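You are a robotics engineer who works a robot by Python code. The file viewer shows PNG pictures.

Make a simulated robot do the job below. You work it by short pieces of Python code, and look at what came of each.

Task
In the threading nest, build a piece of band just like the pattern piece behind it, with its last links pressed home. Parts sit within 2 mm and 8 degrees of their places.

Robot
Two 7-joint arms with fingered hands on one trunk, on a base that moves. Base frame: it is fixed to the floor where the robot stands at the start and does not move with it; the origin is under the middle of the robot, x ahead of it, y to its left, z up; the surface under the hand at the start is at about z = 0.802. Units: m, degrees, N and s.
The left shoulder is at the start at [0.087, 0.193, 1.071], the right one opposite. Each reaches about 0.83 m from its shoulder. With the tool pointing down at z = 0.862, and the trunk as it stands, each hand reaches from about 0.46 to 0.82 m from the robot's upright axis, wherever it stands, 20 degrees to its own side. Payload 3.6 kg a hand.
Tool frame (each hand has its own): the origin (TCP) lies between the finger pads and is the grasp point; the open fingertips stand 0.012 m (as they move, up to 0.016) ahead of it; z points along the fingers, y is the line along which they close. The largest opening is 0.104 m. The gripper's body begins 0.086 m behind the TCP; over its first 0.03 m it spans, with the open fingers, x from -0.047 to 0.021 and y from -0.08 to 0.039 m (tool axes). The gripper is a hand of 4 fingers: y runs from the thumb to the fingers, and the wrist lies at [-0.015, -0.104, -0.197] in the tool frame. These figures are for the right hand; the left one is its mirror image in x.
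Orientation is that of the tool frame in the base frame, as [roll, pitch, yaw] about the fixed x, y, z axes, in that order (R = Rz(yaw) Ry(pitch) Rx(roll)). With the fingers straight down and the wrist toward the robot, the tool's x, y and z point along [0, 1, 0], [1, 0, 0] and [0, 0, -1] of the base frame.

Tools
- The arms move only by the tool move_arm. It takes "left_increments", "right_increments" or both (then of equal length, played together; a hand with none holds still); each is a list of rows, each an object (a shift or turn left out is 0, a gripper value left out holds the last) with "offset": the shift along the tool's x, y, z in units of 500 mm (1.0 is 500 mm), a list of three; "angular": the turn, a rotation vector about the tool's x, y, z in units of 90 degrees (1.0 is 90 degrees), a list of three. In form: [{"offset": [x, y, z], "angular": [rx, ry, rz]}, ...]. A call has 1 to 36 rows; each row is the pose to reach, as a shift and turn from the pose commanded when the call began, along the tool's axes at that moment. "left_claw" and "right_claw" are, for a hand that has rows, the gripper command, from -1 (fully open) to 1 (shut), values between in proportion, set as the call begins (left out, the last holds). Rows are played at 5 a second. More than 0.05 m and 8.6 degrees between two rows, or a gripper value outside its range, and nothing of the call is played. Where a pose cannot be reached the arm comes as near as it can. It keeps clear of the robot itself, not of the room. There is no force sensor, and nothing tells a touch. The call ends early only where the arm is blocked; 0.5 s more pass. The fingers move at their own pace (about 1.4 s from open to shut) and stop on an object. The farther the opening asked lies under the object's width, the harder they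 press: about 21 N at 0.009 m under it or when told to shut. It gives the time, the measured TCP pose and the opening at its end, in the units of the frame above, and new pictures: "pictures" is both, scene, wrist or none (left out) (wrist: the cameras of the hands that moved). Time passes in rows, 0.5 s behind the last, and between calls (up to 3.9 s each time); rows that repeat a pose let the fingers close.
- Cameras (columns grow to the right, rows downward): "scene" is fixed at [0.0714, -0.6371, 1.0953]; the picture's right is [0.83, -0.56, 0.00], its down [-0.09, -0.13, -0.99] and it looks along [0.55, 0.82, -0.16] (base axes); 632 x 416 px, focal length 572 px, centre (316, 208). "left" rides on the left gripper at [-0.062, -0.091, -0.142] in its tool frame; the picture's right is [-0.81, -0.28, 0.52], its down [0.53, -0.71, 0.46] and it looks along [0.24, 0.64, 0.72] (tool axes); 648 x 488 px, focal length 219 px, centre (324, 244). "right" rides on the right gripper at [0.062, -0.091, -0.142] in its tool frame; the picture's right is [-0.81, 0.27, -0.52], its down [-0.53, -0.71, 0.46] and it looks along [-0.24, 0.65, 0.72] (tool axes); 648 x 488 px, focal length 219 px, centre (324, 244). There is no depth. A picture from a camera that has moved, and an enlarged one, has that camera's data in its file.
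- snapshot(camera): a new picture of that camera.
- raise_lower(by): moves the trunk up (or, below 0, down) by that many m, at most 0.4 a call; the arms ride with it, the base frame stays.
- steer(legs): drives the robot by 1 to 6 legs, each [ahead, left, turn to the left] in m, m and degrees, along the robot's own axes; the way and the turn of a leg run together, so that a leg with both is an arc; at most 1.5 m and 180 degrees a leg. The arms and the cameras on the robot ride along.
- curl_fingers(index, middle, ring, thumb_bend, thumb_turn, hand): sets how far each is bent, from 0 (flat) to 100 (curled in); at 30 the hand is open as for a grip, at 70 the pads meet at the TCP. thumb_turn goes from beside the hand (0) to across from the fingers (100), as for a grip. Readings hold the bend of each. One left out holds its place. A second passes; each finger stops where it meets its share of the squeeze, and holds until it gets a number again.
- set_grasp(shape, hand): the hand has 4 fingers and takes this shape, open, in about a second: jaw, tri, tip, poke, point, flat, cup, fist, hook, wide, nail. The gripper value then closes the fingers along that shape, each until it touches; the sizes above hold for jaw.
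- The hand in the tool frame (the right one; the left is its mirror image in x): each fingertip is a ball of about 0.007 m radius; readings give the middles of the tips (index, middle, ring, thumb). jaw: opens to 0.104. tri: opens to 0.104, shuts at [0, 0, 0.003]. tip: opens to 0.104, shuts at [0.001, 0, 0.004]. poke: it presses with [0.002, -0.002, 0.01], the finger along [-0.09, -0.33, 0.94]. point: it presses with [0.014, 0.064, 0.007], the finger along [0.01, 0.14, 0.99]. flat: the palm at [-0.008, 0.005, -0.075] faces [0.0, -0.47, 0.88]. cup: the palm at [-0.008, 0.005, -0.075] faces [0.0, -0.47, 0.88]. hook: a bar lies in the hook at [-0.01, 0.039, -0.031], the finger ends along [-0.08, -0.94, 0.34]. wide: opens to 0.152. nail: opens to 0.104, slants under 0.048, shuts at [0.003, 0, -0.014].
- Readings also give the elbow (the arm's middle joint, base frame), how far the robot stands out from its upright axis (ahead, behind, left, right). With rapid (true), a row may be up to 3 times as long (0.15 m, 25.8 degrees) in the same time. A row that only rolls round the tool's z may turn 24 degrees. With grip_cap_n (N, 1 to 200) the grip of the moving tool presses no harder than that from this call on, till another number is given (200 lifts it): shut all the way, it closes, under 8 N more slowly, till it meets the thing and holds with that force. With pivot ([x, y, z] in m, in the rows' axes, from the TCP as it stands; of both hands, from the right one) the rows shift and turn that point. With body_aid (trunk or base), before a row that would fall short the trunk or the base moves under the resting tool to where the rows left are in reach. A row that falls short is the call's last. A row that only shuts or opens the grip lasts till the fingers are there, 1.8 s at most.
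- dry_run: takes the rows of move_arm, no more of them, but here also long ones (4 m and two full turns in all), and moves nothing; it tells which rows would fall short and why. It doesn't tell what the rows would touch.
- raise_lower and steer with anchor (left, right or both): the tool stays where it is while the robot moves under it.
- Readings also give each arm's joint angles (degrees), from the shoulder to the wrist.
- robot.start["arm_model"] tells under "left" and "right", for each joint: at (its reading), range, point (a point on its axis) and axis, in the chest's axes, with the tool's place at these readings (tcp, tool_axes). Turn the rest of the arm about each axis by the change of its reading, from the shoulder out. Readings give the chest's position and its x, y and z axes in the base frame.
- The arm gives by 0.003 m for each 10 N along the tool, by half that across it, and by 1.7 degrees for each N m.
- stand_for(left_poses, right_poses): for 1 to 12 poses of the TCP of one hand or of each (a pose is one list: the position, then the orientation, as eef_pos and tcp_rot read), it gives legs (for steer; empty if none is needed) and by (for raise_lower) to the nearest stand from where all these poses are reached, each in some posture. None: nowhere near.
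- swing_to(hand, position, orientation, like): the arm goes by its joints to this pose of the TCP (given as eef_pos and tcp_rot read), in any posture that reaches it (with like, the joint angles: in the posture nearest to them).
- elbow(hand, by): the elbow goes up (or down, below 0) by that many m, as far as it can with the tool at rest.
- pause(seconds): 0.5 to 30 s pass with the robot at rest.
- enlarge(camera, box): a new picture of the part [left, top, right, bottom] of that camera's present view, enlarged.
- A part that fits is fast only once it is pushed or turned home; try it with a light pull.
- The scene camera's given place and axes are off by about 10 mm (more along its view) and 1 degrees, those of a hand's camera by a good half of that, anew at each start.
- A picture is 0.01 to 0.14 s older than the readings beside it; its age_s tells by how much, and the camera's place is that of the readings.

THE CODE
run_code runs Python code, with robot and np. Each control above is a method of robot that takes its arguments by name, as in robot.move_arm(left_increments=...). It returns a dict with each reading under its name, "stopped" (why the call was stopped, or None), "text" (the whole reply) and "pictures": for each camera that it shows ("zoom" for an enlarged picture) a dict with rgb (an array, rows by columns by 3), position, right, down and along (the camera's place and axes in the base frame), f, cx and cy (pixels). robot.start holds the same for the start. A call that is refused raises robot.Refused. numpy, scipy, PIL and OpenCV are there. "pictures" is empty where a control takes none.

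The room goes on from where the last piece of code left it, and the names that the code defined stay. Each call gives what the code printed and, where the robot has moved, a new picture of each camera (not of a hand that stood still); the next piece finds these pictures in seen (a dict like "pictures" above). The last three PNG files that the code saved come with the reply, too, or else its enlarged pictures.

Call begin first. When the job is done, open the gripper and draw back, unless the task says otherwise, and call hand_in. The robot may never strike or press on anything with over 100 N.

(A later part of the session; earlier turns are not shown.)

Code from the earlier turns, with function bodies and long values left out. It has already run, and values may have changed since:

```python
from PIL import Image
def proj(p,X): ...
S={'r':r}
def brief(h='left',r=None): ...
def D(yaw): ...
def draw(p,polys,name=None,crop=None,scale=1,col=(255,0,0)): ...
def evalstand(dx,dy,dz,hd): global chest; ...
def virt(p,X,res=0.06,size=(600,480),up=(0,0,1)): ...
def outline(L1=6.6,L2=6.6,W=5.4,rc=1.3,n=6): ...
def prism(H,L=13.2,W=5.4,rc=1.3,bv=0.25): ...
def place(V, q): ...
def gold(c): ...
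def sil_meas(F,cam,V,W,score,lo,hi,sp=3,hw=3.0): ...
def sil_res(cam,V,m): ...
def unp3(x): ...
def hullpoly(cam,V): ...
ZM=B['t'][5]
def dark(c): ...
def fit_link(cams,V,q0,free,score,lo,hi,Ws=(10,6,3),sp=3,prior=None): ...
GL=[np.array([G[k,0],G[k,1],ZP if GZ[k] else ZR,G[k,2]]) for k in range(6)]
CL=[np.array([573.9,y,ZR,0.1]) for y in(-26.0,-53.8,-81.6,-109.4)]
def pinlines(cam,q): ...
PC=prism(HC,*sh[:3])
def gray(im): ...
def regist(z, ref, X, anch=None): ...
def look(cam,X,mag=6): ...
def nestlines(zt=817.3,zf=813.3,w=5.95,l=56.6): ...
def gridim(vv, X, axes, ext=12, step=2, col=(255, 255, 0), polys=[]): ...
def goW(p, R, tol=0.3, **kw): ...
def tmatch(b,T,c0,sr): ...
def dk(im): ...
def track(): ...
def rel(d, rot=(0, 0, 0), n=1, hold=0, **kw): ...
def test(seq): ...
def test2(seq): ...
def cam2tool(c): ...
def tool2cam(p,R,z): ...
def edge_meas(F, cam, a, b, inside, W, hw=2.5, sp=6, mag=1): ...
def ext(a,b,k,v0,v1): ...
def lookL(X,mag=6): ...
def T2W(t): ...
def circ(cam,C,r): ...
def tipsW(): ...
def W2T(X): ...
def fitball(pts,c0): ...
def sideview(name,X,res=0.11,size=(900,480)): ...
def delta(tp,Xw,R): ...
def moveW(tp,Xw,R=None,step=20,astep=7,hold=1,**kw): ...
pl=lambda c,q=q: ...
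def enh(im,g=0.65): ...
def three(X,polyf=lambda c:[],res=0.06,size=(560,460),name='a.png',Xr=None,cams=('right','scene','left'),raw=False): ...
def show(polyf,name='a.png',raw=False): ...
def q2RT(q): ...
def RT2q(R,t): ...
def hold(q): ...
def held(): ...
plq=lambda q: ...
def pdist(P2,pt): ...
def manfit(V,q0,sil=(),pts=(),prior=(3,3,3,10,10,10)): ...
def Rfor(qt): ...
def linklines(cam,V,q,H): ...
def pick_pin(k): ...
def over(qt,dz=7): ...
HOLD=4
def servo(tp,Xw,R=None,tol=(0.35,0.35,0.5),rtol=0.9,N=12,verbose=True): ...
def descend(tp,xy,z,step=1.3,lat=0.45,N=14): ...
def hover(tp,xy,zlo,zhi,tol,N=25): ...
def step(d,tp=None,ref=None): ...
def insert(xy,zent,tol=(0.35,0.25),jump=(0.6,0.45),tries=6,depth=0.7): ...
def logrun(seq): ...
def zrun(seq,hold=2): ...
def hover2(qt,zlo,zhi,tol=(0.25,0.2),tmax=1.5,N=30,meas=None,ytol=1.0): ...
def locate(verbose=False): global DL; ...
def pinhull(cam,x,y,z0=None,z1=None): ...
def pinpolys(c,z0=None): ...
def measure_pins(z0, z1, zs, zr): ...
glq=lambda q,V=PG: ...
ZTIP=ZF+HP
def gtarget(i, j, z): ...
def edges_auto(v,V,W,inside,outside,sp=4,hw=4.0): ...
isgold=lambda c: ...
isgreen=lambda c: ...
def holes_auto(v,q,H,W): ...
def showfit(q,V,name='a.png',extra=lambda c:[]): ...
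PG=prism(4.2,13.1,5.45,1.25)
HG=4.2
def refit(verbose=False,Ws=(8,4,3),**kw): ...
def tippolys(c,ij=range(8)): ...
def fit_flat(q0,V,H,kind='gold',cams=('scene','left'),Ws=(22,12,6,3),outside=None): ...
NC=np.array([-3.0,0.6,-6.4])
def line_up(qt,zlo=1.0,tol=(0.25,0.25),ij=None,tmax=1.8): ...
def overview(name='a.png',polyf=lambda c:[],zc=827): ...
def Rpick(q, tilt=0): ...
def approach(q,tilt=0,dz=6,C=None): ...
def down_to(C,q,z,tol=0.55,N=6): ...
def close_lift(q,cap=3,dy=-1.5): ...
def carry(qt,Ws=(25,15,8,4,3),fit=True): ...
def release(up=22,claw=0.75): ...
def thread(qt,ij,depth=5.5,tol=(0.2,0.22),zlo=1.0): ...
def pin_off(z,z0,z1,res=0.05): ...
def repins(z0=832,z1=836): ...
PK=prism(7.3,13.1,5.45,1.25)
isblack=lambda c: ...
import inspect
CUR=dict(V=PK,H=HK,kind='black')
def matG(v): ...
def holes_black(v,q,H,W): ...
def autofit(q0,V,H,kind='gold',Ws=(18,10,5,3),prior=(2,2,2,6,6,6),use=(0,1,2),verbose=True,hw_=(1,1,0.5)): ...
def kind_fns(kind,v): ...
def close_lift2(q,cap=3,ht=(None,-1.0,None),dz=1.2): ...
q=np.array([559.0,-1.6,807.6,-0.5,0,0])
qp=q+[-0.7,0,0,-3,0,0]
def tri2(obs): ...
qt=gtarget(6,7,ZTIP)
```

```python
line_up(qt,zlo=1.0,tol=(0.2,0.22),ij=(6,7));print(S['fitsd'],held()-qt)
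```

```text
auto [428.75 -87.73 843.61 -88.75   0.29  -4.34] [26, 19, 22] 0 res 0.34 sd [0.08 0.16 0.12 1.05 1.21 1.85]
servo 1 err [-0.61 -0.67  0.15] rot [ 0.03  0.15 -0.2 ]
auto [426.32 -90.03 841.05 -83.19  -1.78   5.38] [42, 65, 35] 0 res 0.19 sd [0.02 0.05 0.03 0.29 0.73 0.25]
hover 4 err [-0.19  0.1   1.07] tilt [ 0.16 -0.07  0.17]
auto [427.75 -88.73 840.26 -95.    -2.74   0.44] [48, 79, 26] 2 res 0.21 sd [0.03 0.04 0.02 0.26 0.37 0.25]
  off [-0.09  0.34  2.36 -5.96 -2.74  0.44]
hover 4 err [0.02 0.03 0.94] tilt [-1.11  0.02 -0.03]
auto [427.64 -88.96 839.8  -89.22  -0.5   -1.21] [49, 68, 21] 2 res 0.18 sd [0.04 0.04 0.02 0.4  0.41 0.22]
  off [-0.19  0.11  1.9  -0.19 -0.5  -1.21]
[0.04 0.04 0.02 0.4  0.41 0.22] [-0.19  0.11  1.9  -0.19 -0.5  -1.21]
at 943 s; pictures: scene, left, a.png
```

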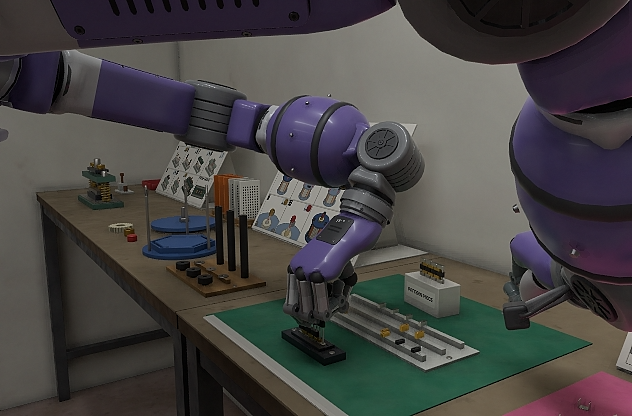

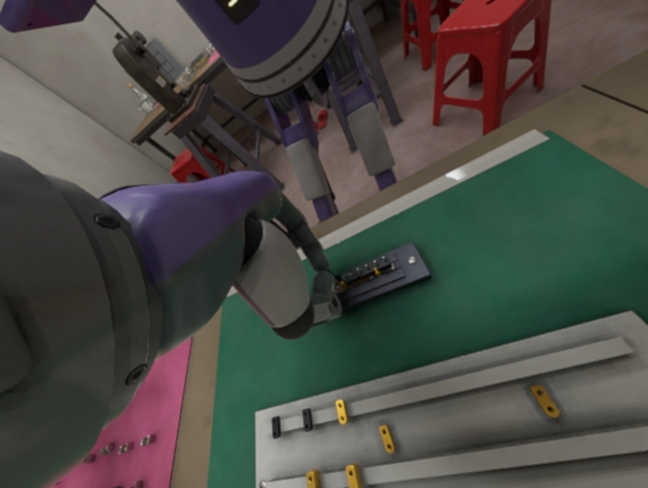

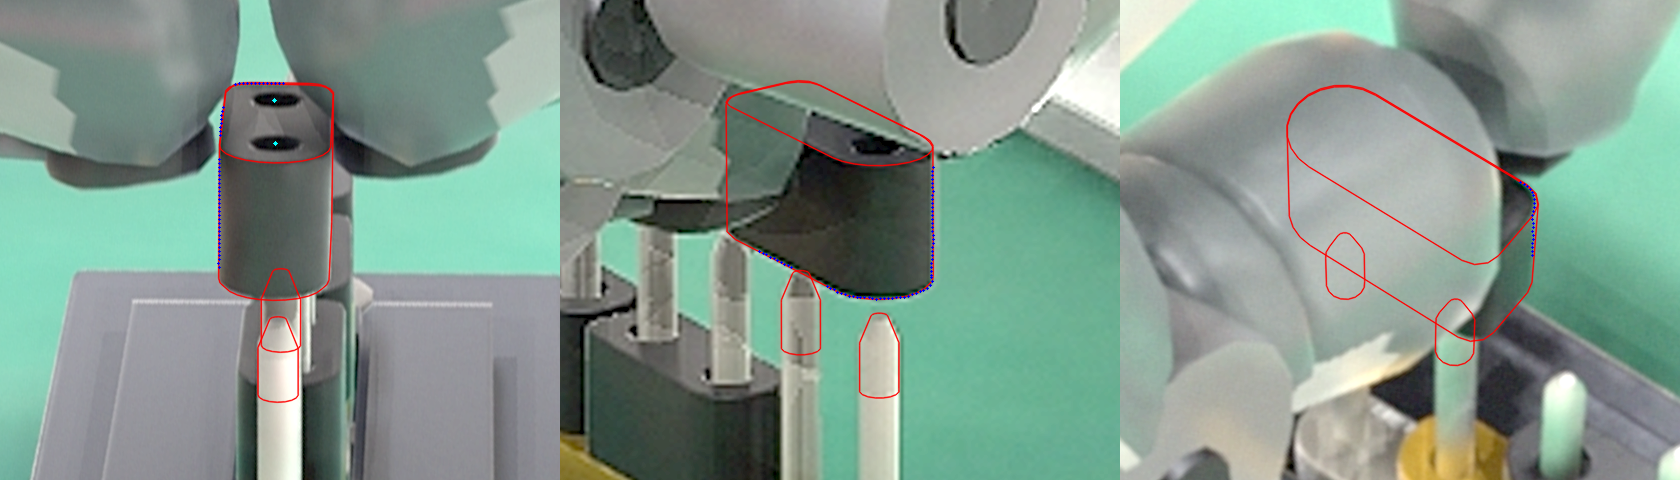

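```python
step((0,0,-5.5));brief()
q0=held();three(q0[:3]+[0,0,2],lambda c:glq(q0,CUR['V'])(c),res=0.05,size=(560,420))
```

```text
[ 0.   0.  -5.5] -> [-0.84 -0.73 -4.12]
left t 943.6 pos [0.4234, -0.0916, 0.8313] rot [-177.4, 2.1, -83.2] w 0.0003 tips [-0.0046, 0.004, -0.0126] [-0.0027, -0.0108, -0.0146] stop None
at 944 s; pictures: scene, left, a.png
```

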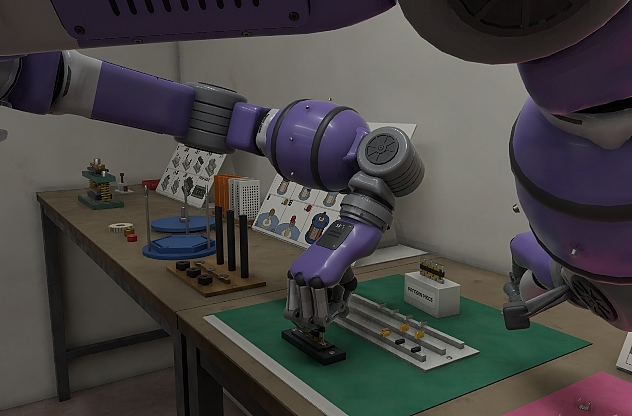

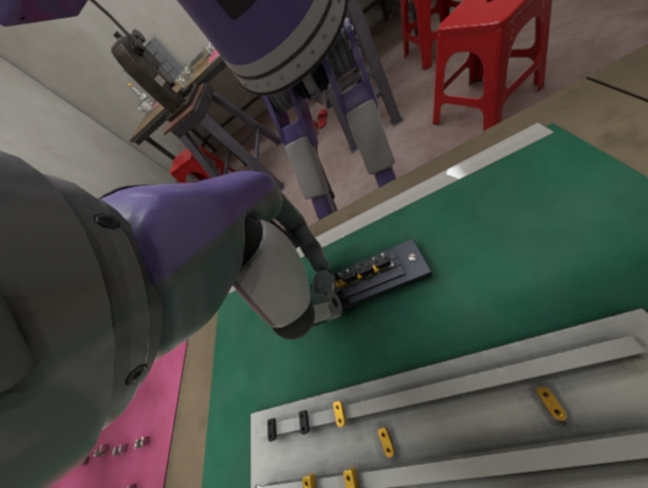

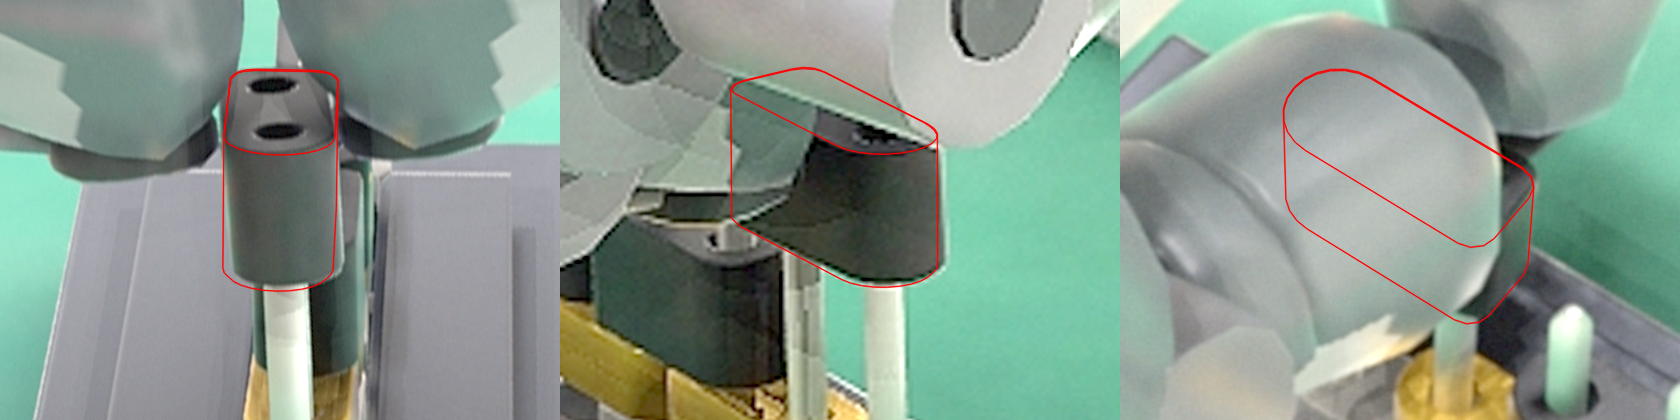

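```python
step((0.7,0.6,-2.0))
q0=held();three(q0[:3]+[0,0,2],lambda c:glq(q0,CUR['V'])(c),res=0.05,size=(560,420))
release();repins(832.5,836)
```

```text
[ 0.7  0.6 -2. ] -> [ 1.26 -1.02 -6.18]
left bias mm 0.41 x [427.74 427.82 427.9  428.07 428.13 428.22 427.82 427.91] y [-43.53 -50.51 -57.54 -64.51 -71.88 -78.77 -86.16 -93.15] gaps [6.97 7.03 6.96 7.37 6.9  7.39 6.99]
at 950 s; pictures: scene, left, a.png, c.png
```

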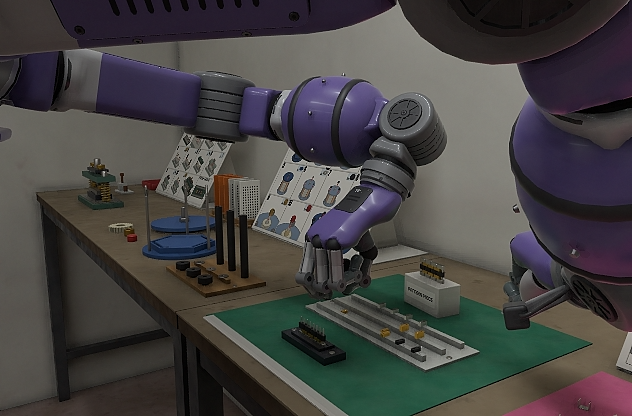

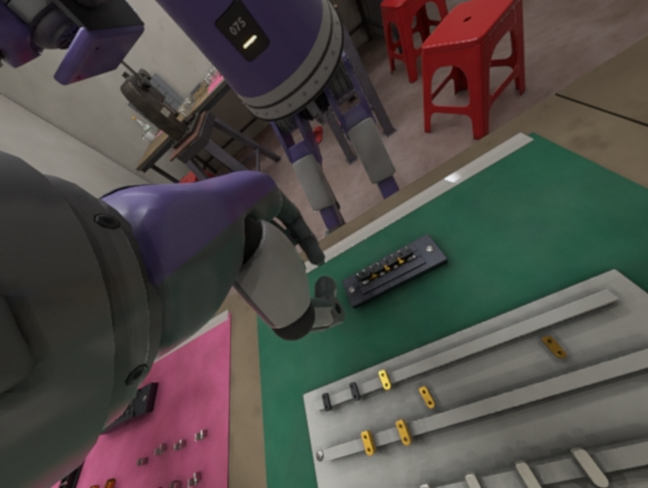

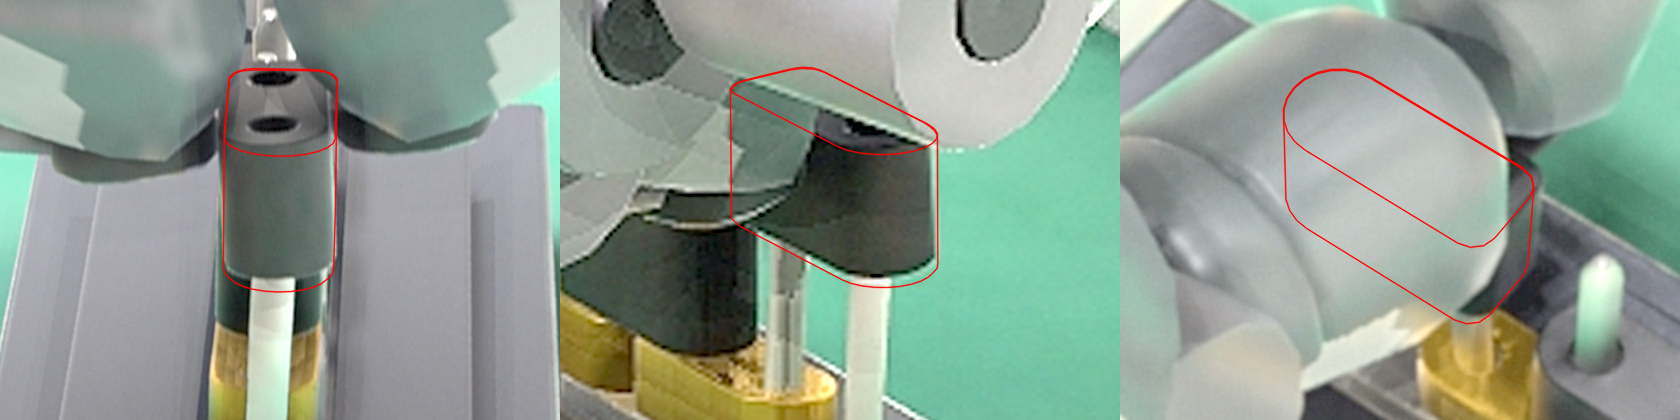

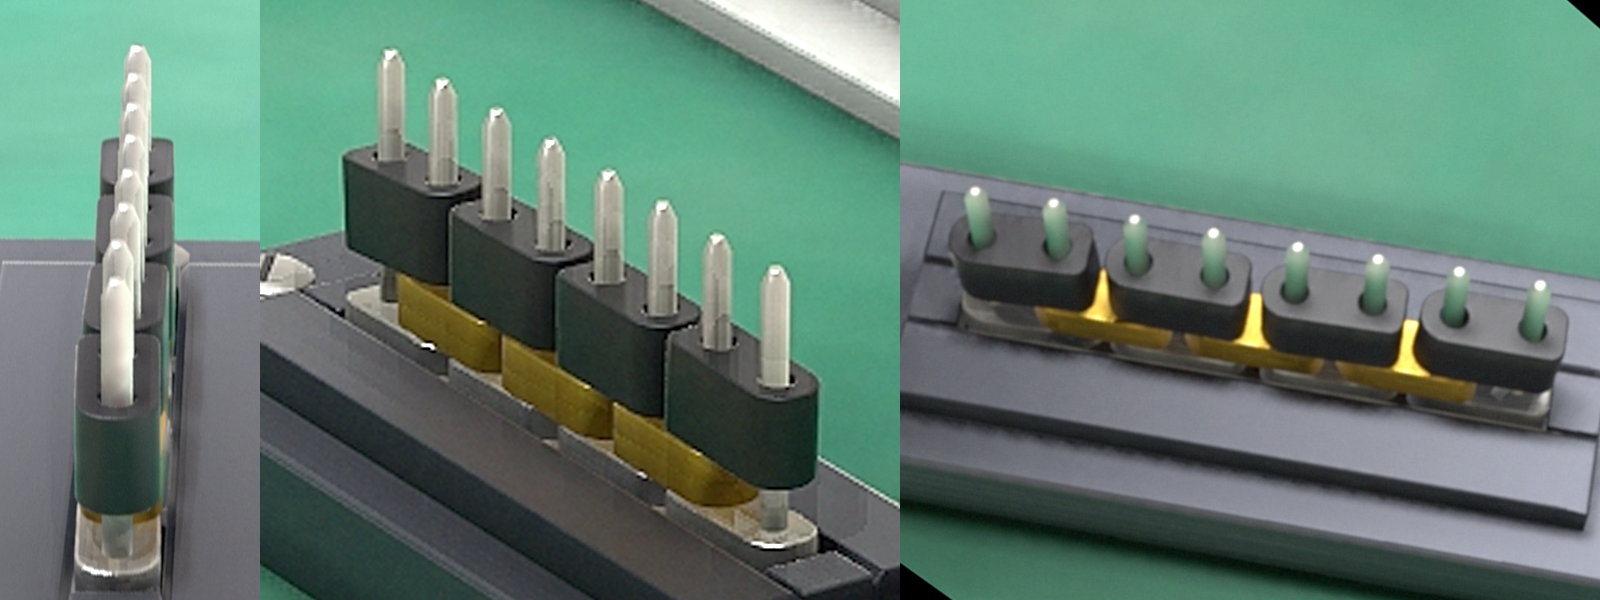

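```python
CUR=dict(V=PG,H=HG,kind='gold')
q=np.r_[GL[4][:4],0,0];q[2]=807.6
Rg=approach(q,tilt=0,dz=8)
three(q[:3]+[0,0,3],lambda c:glq(q,PG)(c),cams=('scene','right','left'),raw=False,res=0.08,size=(600,460));brief()
```

```text
servo 3 err [0.01 0.22 0.73] rot [ 0.09 -0.16  0.33]
left t 957.9 pos [0.5271, -0.001, 0.8098] rot [-179.8, -0.6, 2.3] w 0.0133 tips [-0.0039, 0.0137, -0.0135] [-0.0029, -0.0161, -0.0149] stop None
at 958 s; pictures: scene, left, a.png
```

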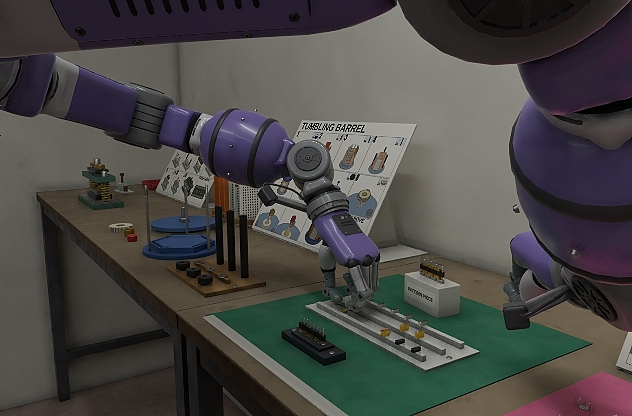

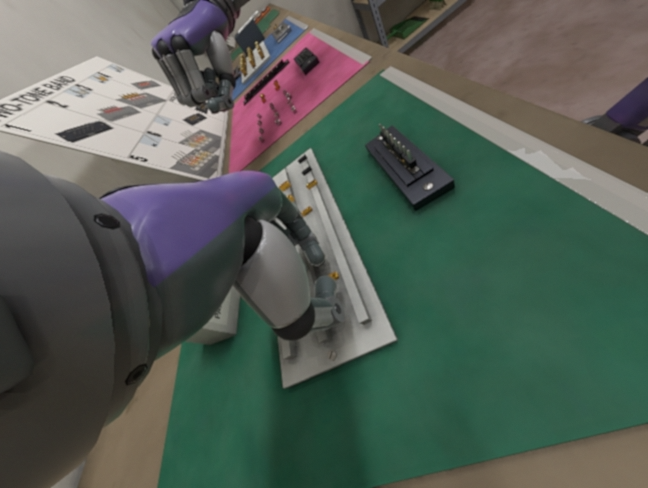

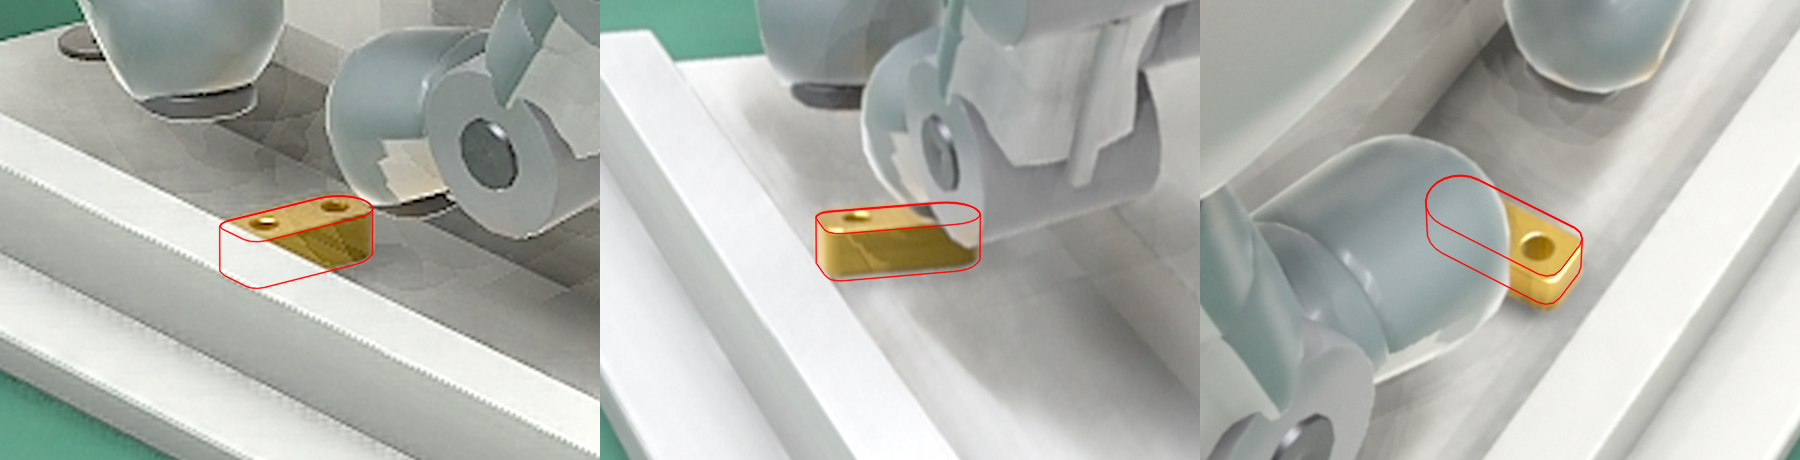

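```python
down_to(NC,q,q[2]+0.6)
three(q[:3]+[0,0,3],lambda c:glq(q,PG)(c),cams=('scene','right','left'),raw=False,res=0.08,size=(600,400))
close_lift2(q,dz=0.9,ht=(None,-1.3,None))
qt=gtarget(1,2,ZTIP);carry(qt,Ws=(30,20,10,6,4,3))
```

```text
down 3 [-0.1  -0.37 -0.52] 0.52
left t 964.2 pos [0.5271, -0.0002, 0.8024] rot [-179.8, -0.6, 2.3] w 0.0 tips [-0.0043, 0.005, -0.0131] [-0.0021, -0.0119, -0.015] stop None
left t 966.4 pos [0.526, -0.0005, 0.8506] rot [-179.8, -0.6, 2.3] w 0.0 tips [-0.0043, 0.005, -0.0131] [-0.0021, -0.0119, -0.015] stop None
auto [427.69 -53.55 845.72 -95.52 -26.35  -3.97] [49, 48, 0] 1 res 0.36 sd [0.04 0.08 0.05 0.4  0.71 0.68]
[-3.2  -1.56 -4.55]
at 971 s; pictures: scene, left, a.png, b.png
```

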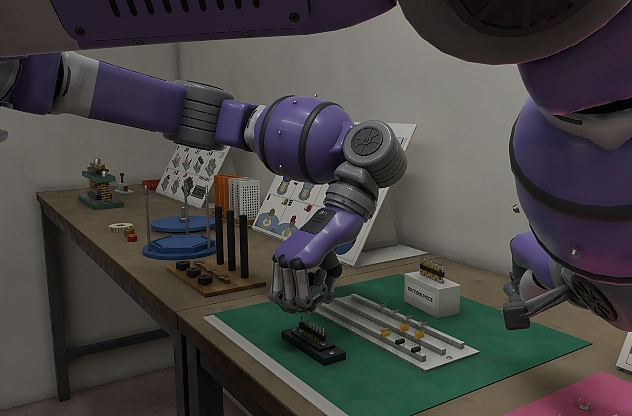

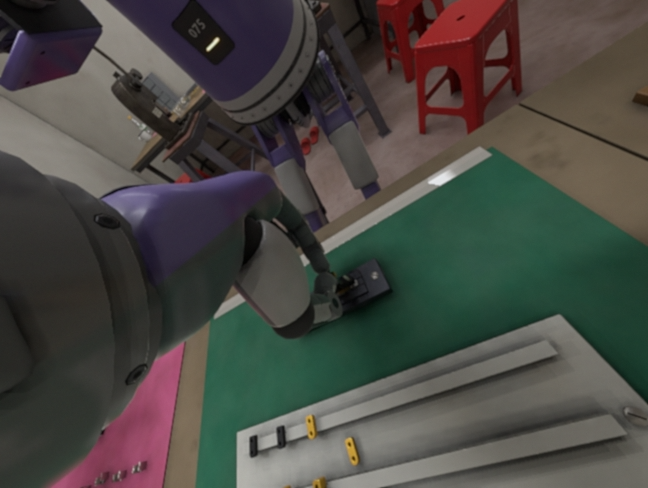

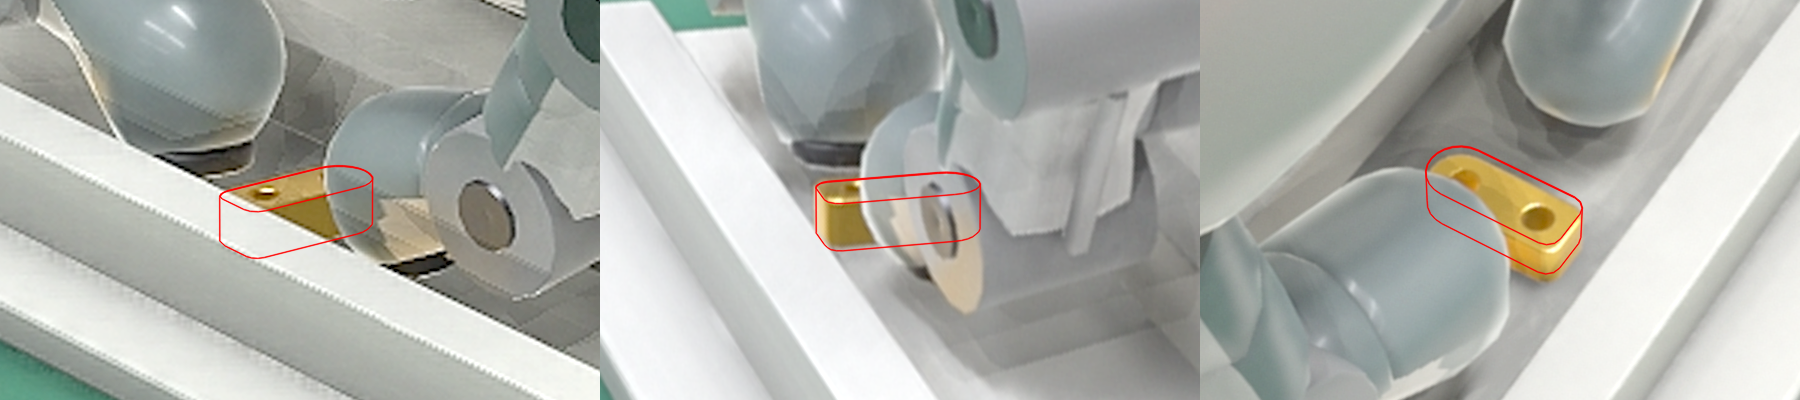

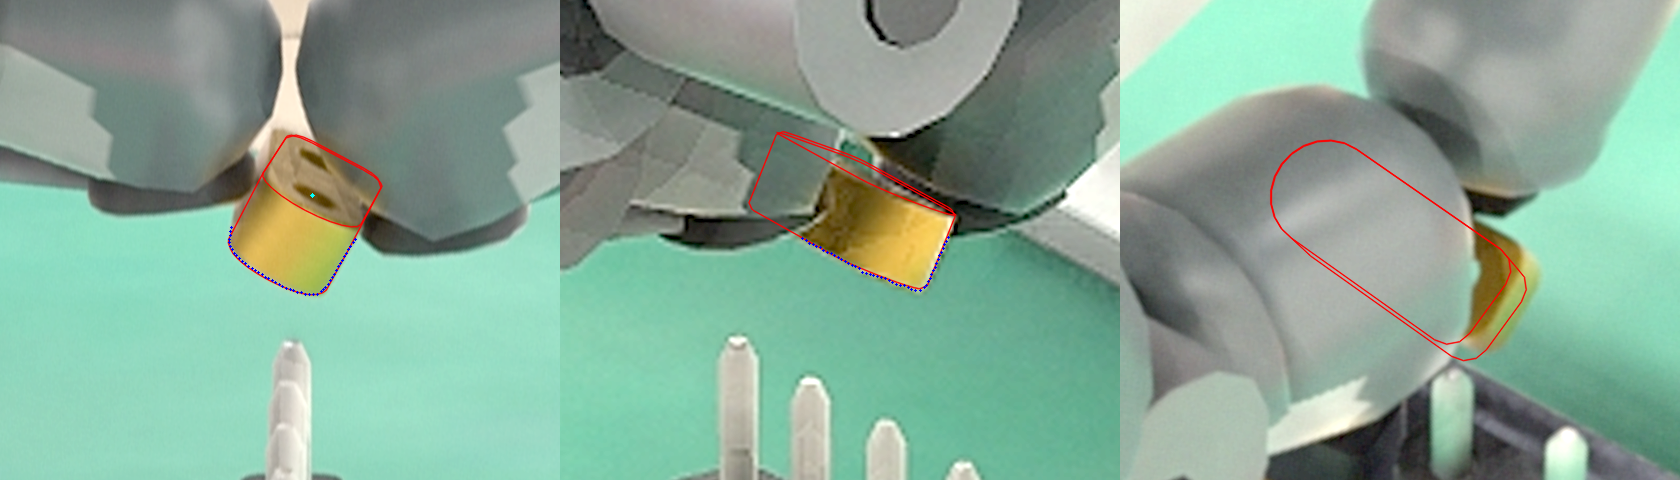

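```python
rel((0,0,18),n=2,hold=1);locate()
Rk=D(-88);ht=S['ht'].copy()
moveW(ht,[452,18,860],Rk,hold=1);moveW(ht,[452,18,815],Rk,hold=HOLD,step=12)
servo(ht,[452,18,ZM+4.5],Rk,tol=(1.5,1.5,0.7))
q0=held();print(q0);three(q0[:3]+[0,0,1],lambda c:glq(q0,PG)(c)+glq(np.r_[q0[:2],ZM,q0[3],0,0],PG)(c),res=0.06,size=(560,420))
```

```text
servo 1 err [-0.05  0.58 -0.52] rot [ 0.15  0.06 -0.12]
[451.95  18.58 807.71 -96.39 -26.77  -3.66]
at 976 s; pictures: scene, left, a.png
```

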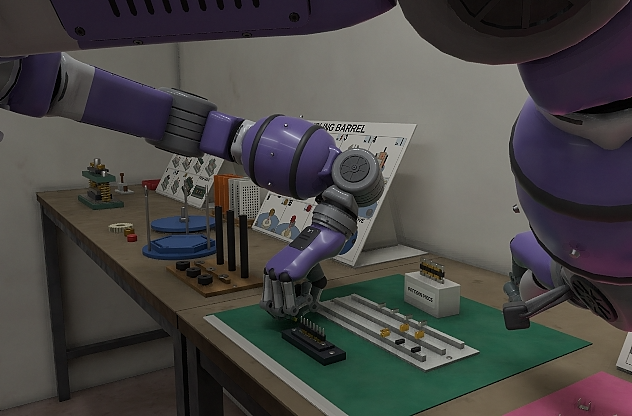

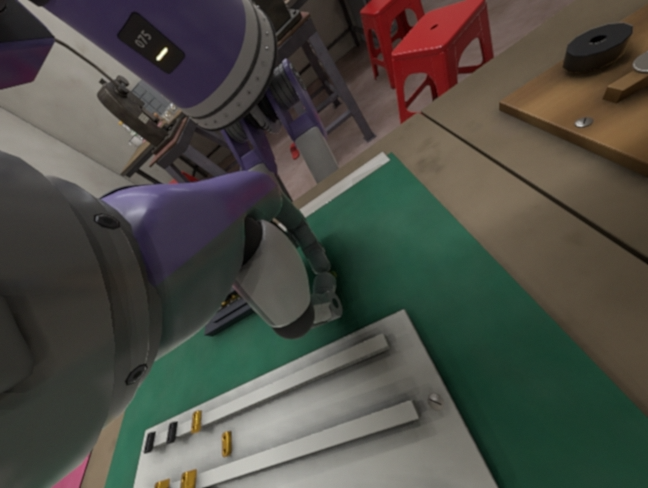

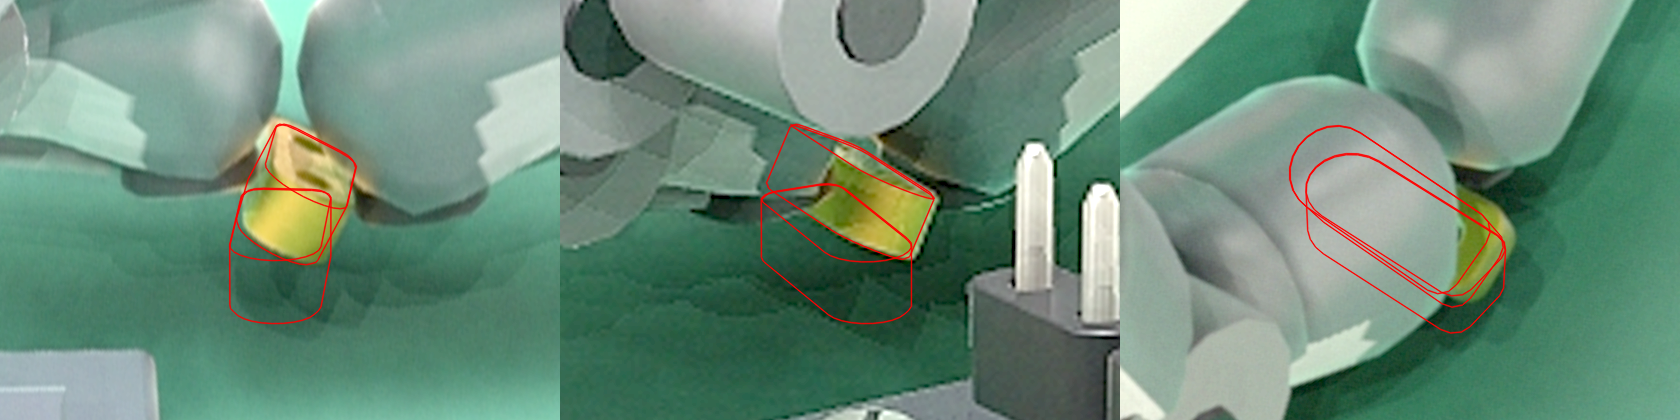

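```python
rel((0,0,-2.6),hold=HOLD);locate();print(held())
rel((0,0,0),claw=0.75,hold=6);rel((0,0,9),n=2,hold=HOLD);locate()
q0=np.r_[held()[:2],ZM,-93,0,0]
three(q0[:3]+[0,0,2],res=0.05,size=(560,480),name=None)
q=autofit(q0,PG,HG,'gold',Ws=(40,25,12,6,3),prior=(4,4,0.3,15,0.1,0.1),hw_=(1,1,0.5));showfit(q,PG)
```

```text
[451.12  19.09 805.34 -96.4  -26.76  -3.67]
auto [451.69  18.66 803.82 -91.85  -0.02  -0.04] [82, 66, 16] 4 res 0.58 sd [0.02 0.06 0.02 0.2  0.1  0.09]
at 981 s; pictures: scene, left, a.png
```

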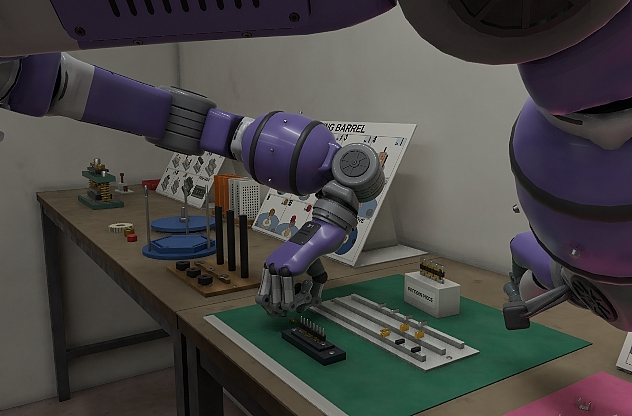

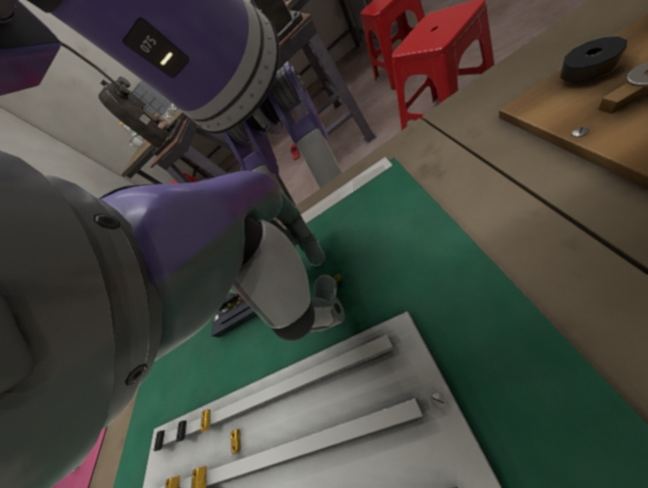

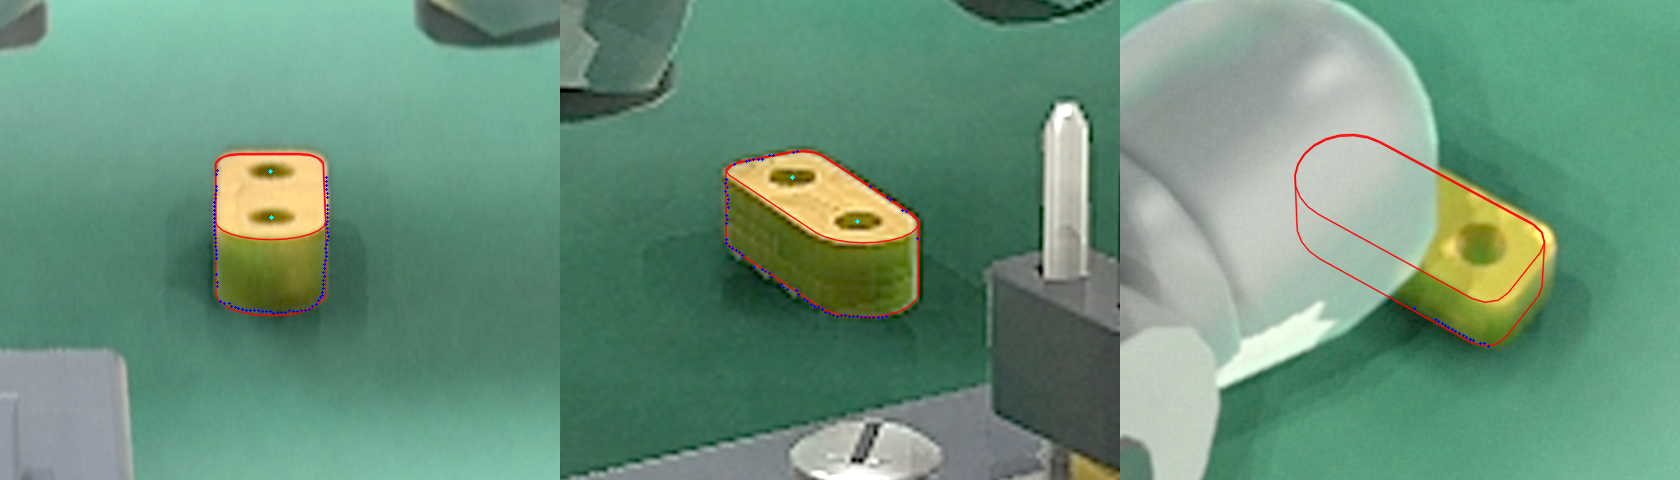

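```python
def down_win(C,q,zlo,zhi,N=10,dxy=(0,0)):
    for k in range(N):
        P_=T2W(C);e=np.r_[q[:2]-P_[:2],(zlo+zhi)/2-P_[2]]+S['Rw']@np.r_[dxy,0];et=S['Rw'].T@e
        if zlo<=P_[2]<=zhi and abs(et[0])<0.6 and abs(et[1])<1.0:break
        rel(e*0.85,hold=HOLD);locate()
    print('down',k,np.round(S['Rw'].T@(T2W(C)-np.r_[q[:2],zlo]),2),round(T2W(C)[2]-q[2],2))
moveW(NC,[q[0],q[1],q[2]+6],Rpick(q,0)@np.eye(3),hold=HOLD)
down_win(NC,q,q[2]-0.1,q[2]+0.9,dxy=(0,1.0))
three(q[:3]+[0,0,3],lambda c:glq(q,PG)(c),res=0.06,size=(560,400),name='b.png')
rel((0,0,0),claw=1,hold=10,cap=2.5);brief();locate()
three(q[:3]+[0,0,3],lambda c:glq(q,PG)(c),res=0.06,size=(560,400))
```

```text
down 2 [ 0.56  1.   -0.33] 0.24
left t 987.2 pos [0.45, 0.0158, 0.7967] rot [-179.9, -0.2, -89.7] w 0.001 tips [-0.0042, 0.0048, -0.0141] [-0.0029, -0.0114, -0.0145] stop None
at 987 s; pictures: scene, left, b.png, a.png
```

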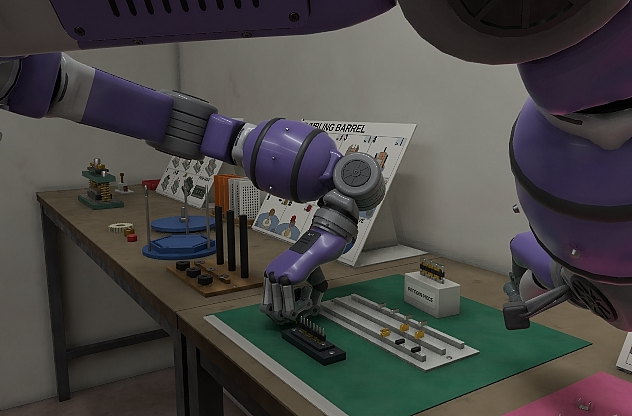

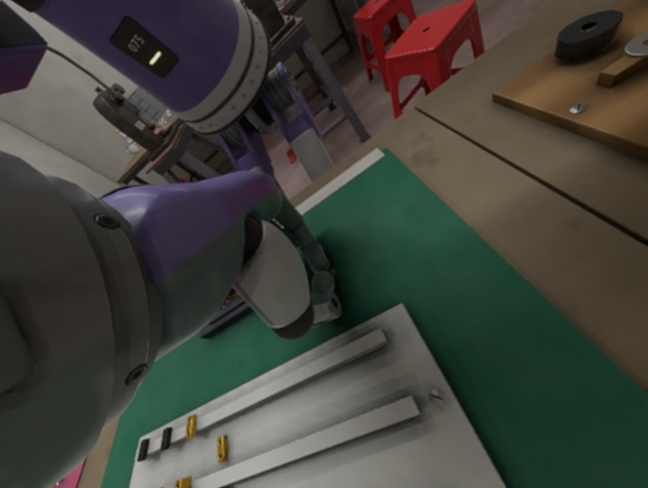

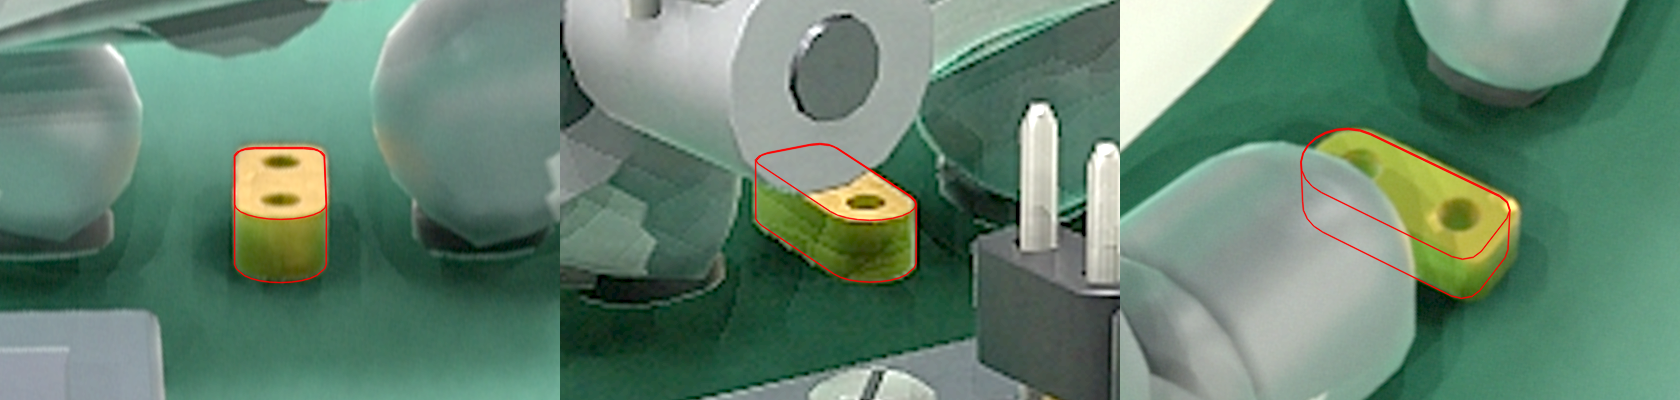

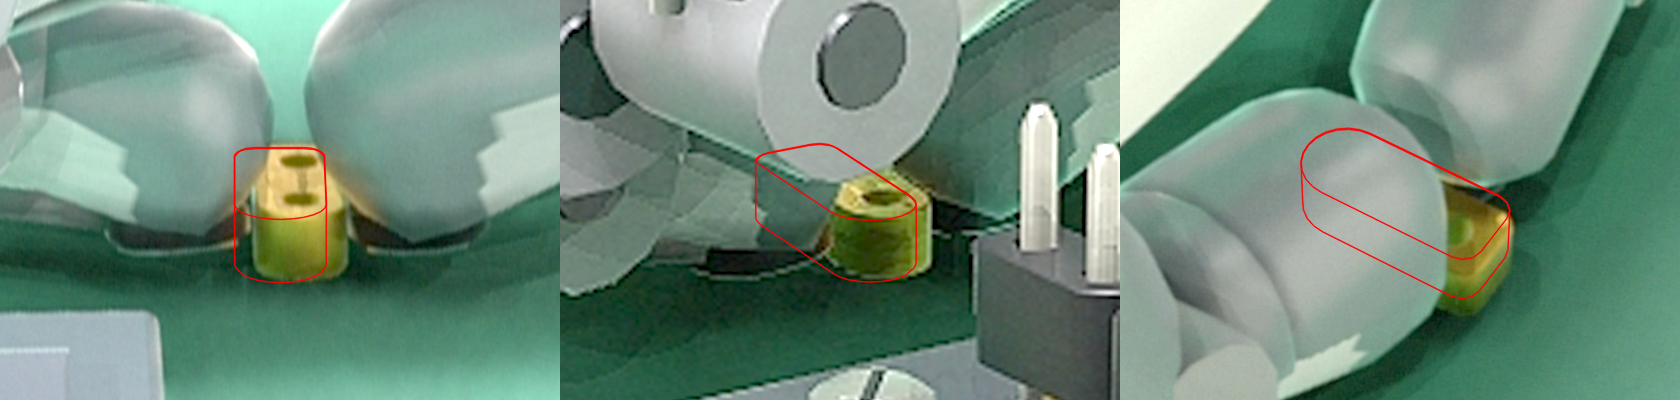

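```python
hold(q+[1.1,0.3,0.1,0,0,0]);print(S['ht'])
rel((0,0,16),n=4,hold=0);rel((0,0,36),n=3,hold=1);locate()
qt=gtarget(1,2,ZTIP);carry(qt,Ws=(30,20,10,6,4,3))
```

```text
[-3.74 -1.86 -6.31]
auto [426.07 -53.25 845.11 -85.18   3.09  -8.52] [51, 46, 35] 1 res 0.27 sd [0.03 0.06 0.03 0.38 0.6  0.41]
[-3.46 -0.91 -4.33]
at 992 s; pictures: scene, left, b.png
```

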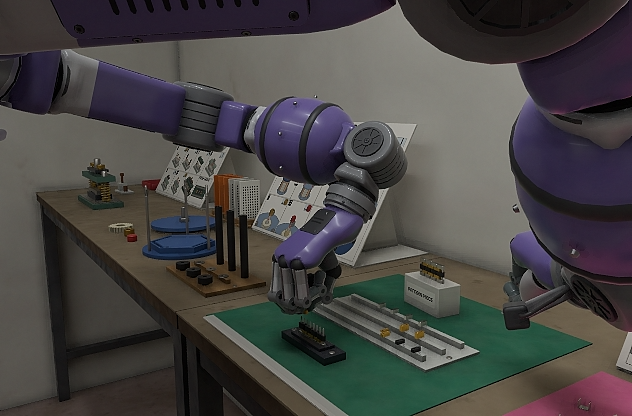

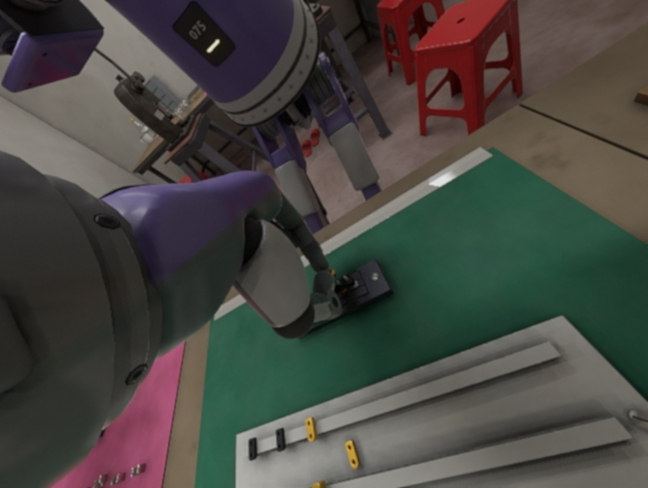

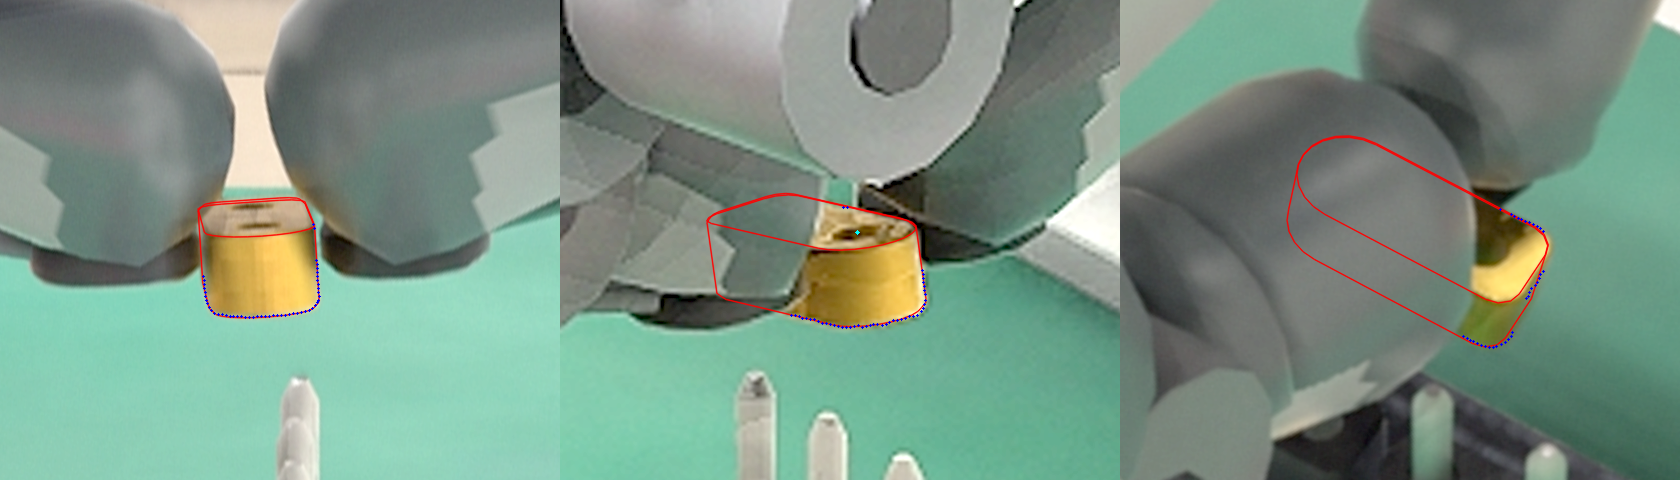

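```python
line_up(qt,zlo=1.0,tol=(0.2,0.22),ij=(1,2));print(S['fitsd'],held()-qt)
```

```text
auto [429.19 -54.18 845.8  -92.48  -9.04  -3.06] [53, 39, 27] 1 res 0.36 sd [0.06 0.07 0.07 0.69 0.72 0.78]
servo 1 err [ 0.5  -0.12 -0.21] rot [ 0.03  0.61 -0.  ]
auto [428.24 -53.66 841.11 -91.29  -1.92   2.71] [52, 0, 30] 1 res 0.16 sd [0.04 0.11 0.04 0.49 0.82 0.3 ]
hover 16 err [ 0.03 -0.19  0.92] tilt [ 0.56 -1.67  0.34]
auto [427.96 -54.19 840.   -88.79   1.21   0.43] [55, 0, 24] 1 res 0.15 sd [0.03 0.22 0.07 0.42 0.67 0.27]
  off [ 0.1  -0.17  2.1   0.61  1.21  0.43]
[0.03 0.22 0.07 0.42 0.67 0.27] [ 0.1  -0.17  2.1   0.61  1.21  0.43]
at 1013 s; pictures: scene, left, a.png
```

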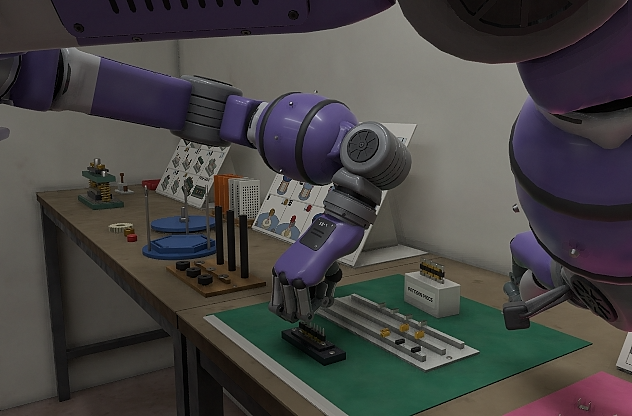

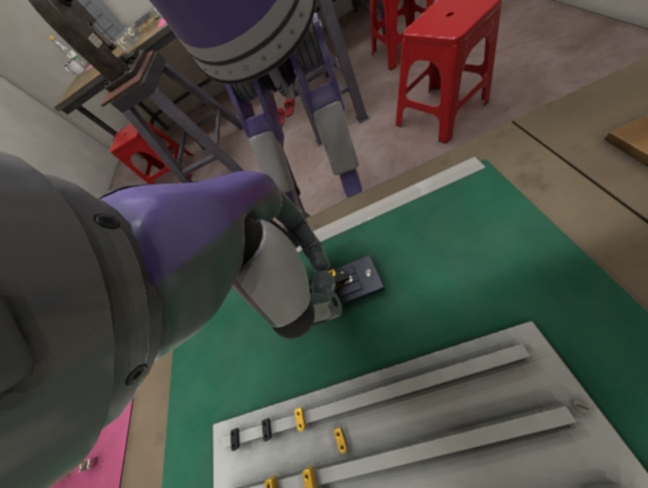

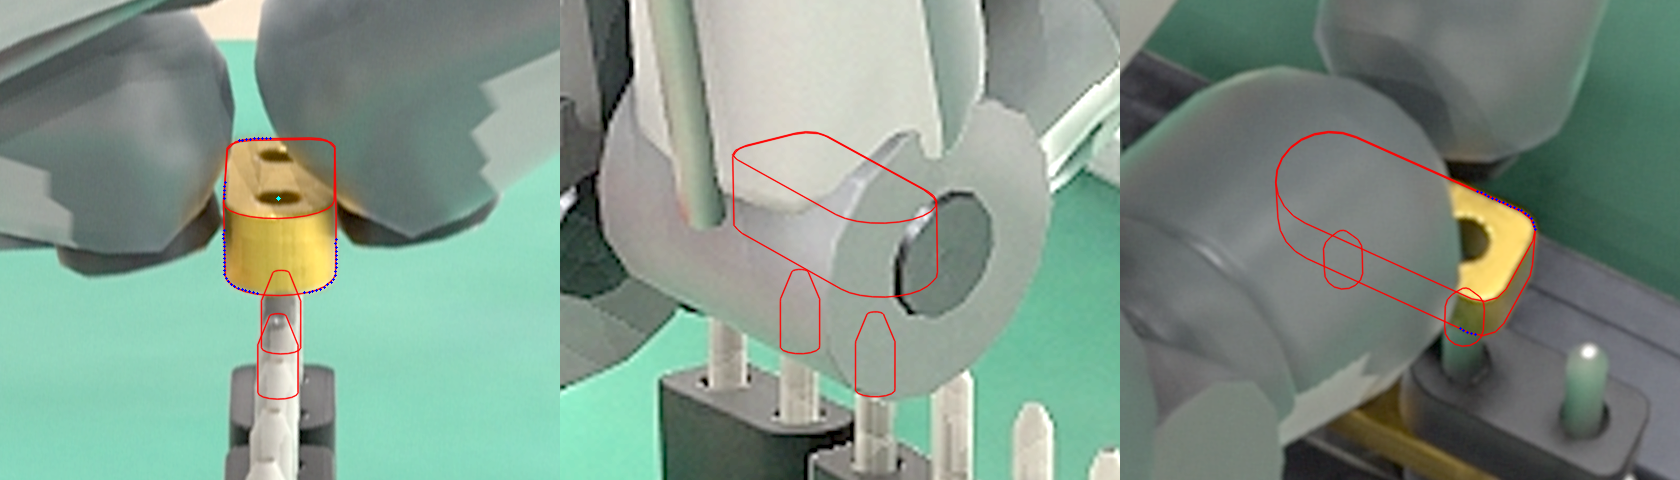

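```python
qh=held();v=virt(S['zs'][2],(qh[:3]+[0,5,-2])*1e-3,0.025,(900,800))
a=np.linspace(0,2*np.pi,30);holes=[place(np.c_[s_+1.25*np.cos(a),1.25*np.sin(a),np.full(30,HG)],qh) for s_ in(3.5,-3.5)]
e=dict(v,rgb=enh(v['rgb']))
Image.fromarray(np.hstack([e['rgb'],draw(e,linklines(v,PG,qh,0)+holes+tippolys(v,(0,1,2)))])).save('a.png')
```

```text
at 1013 s; pictures: a.png
```

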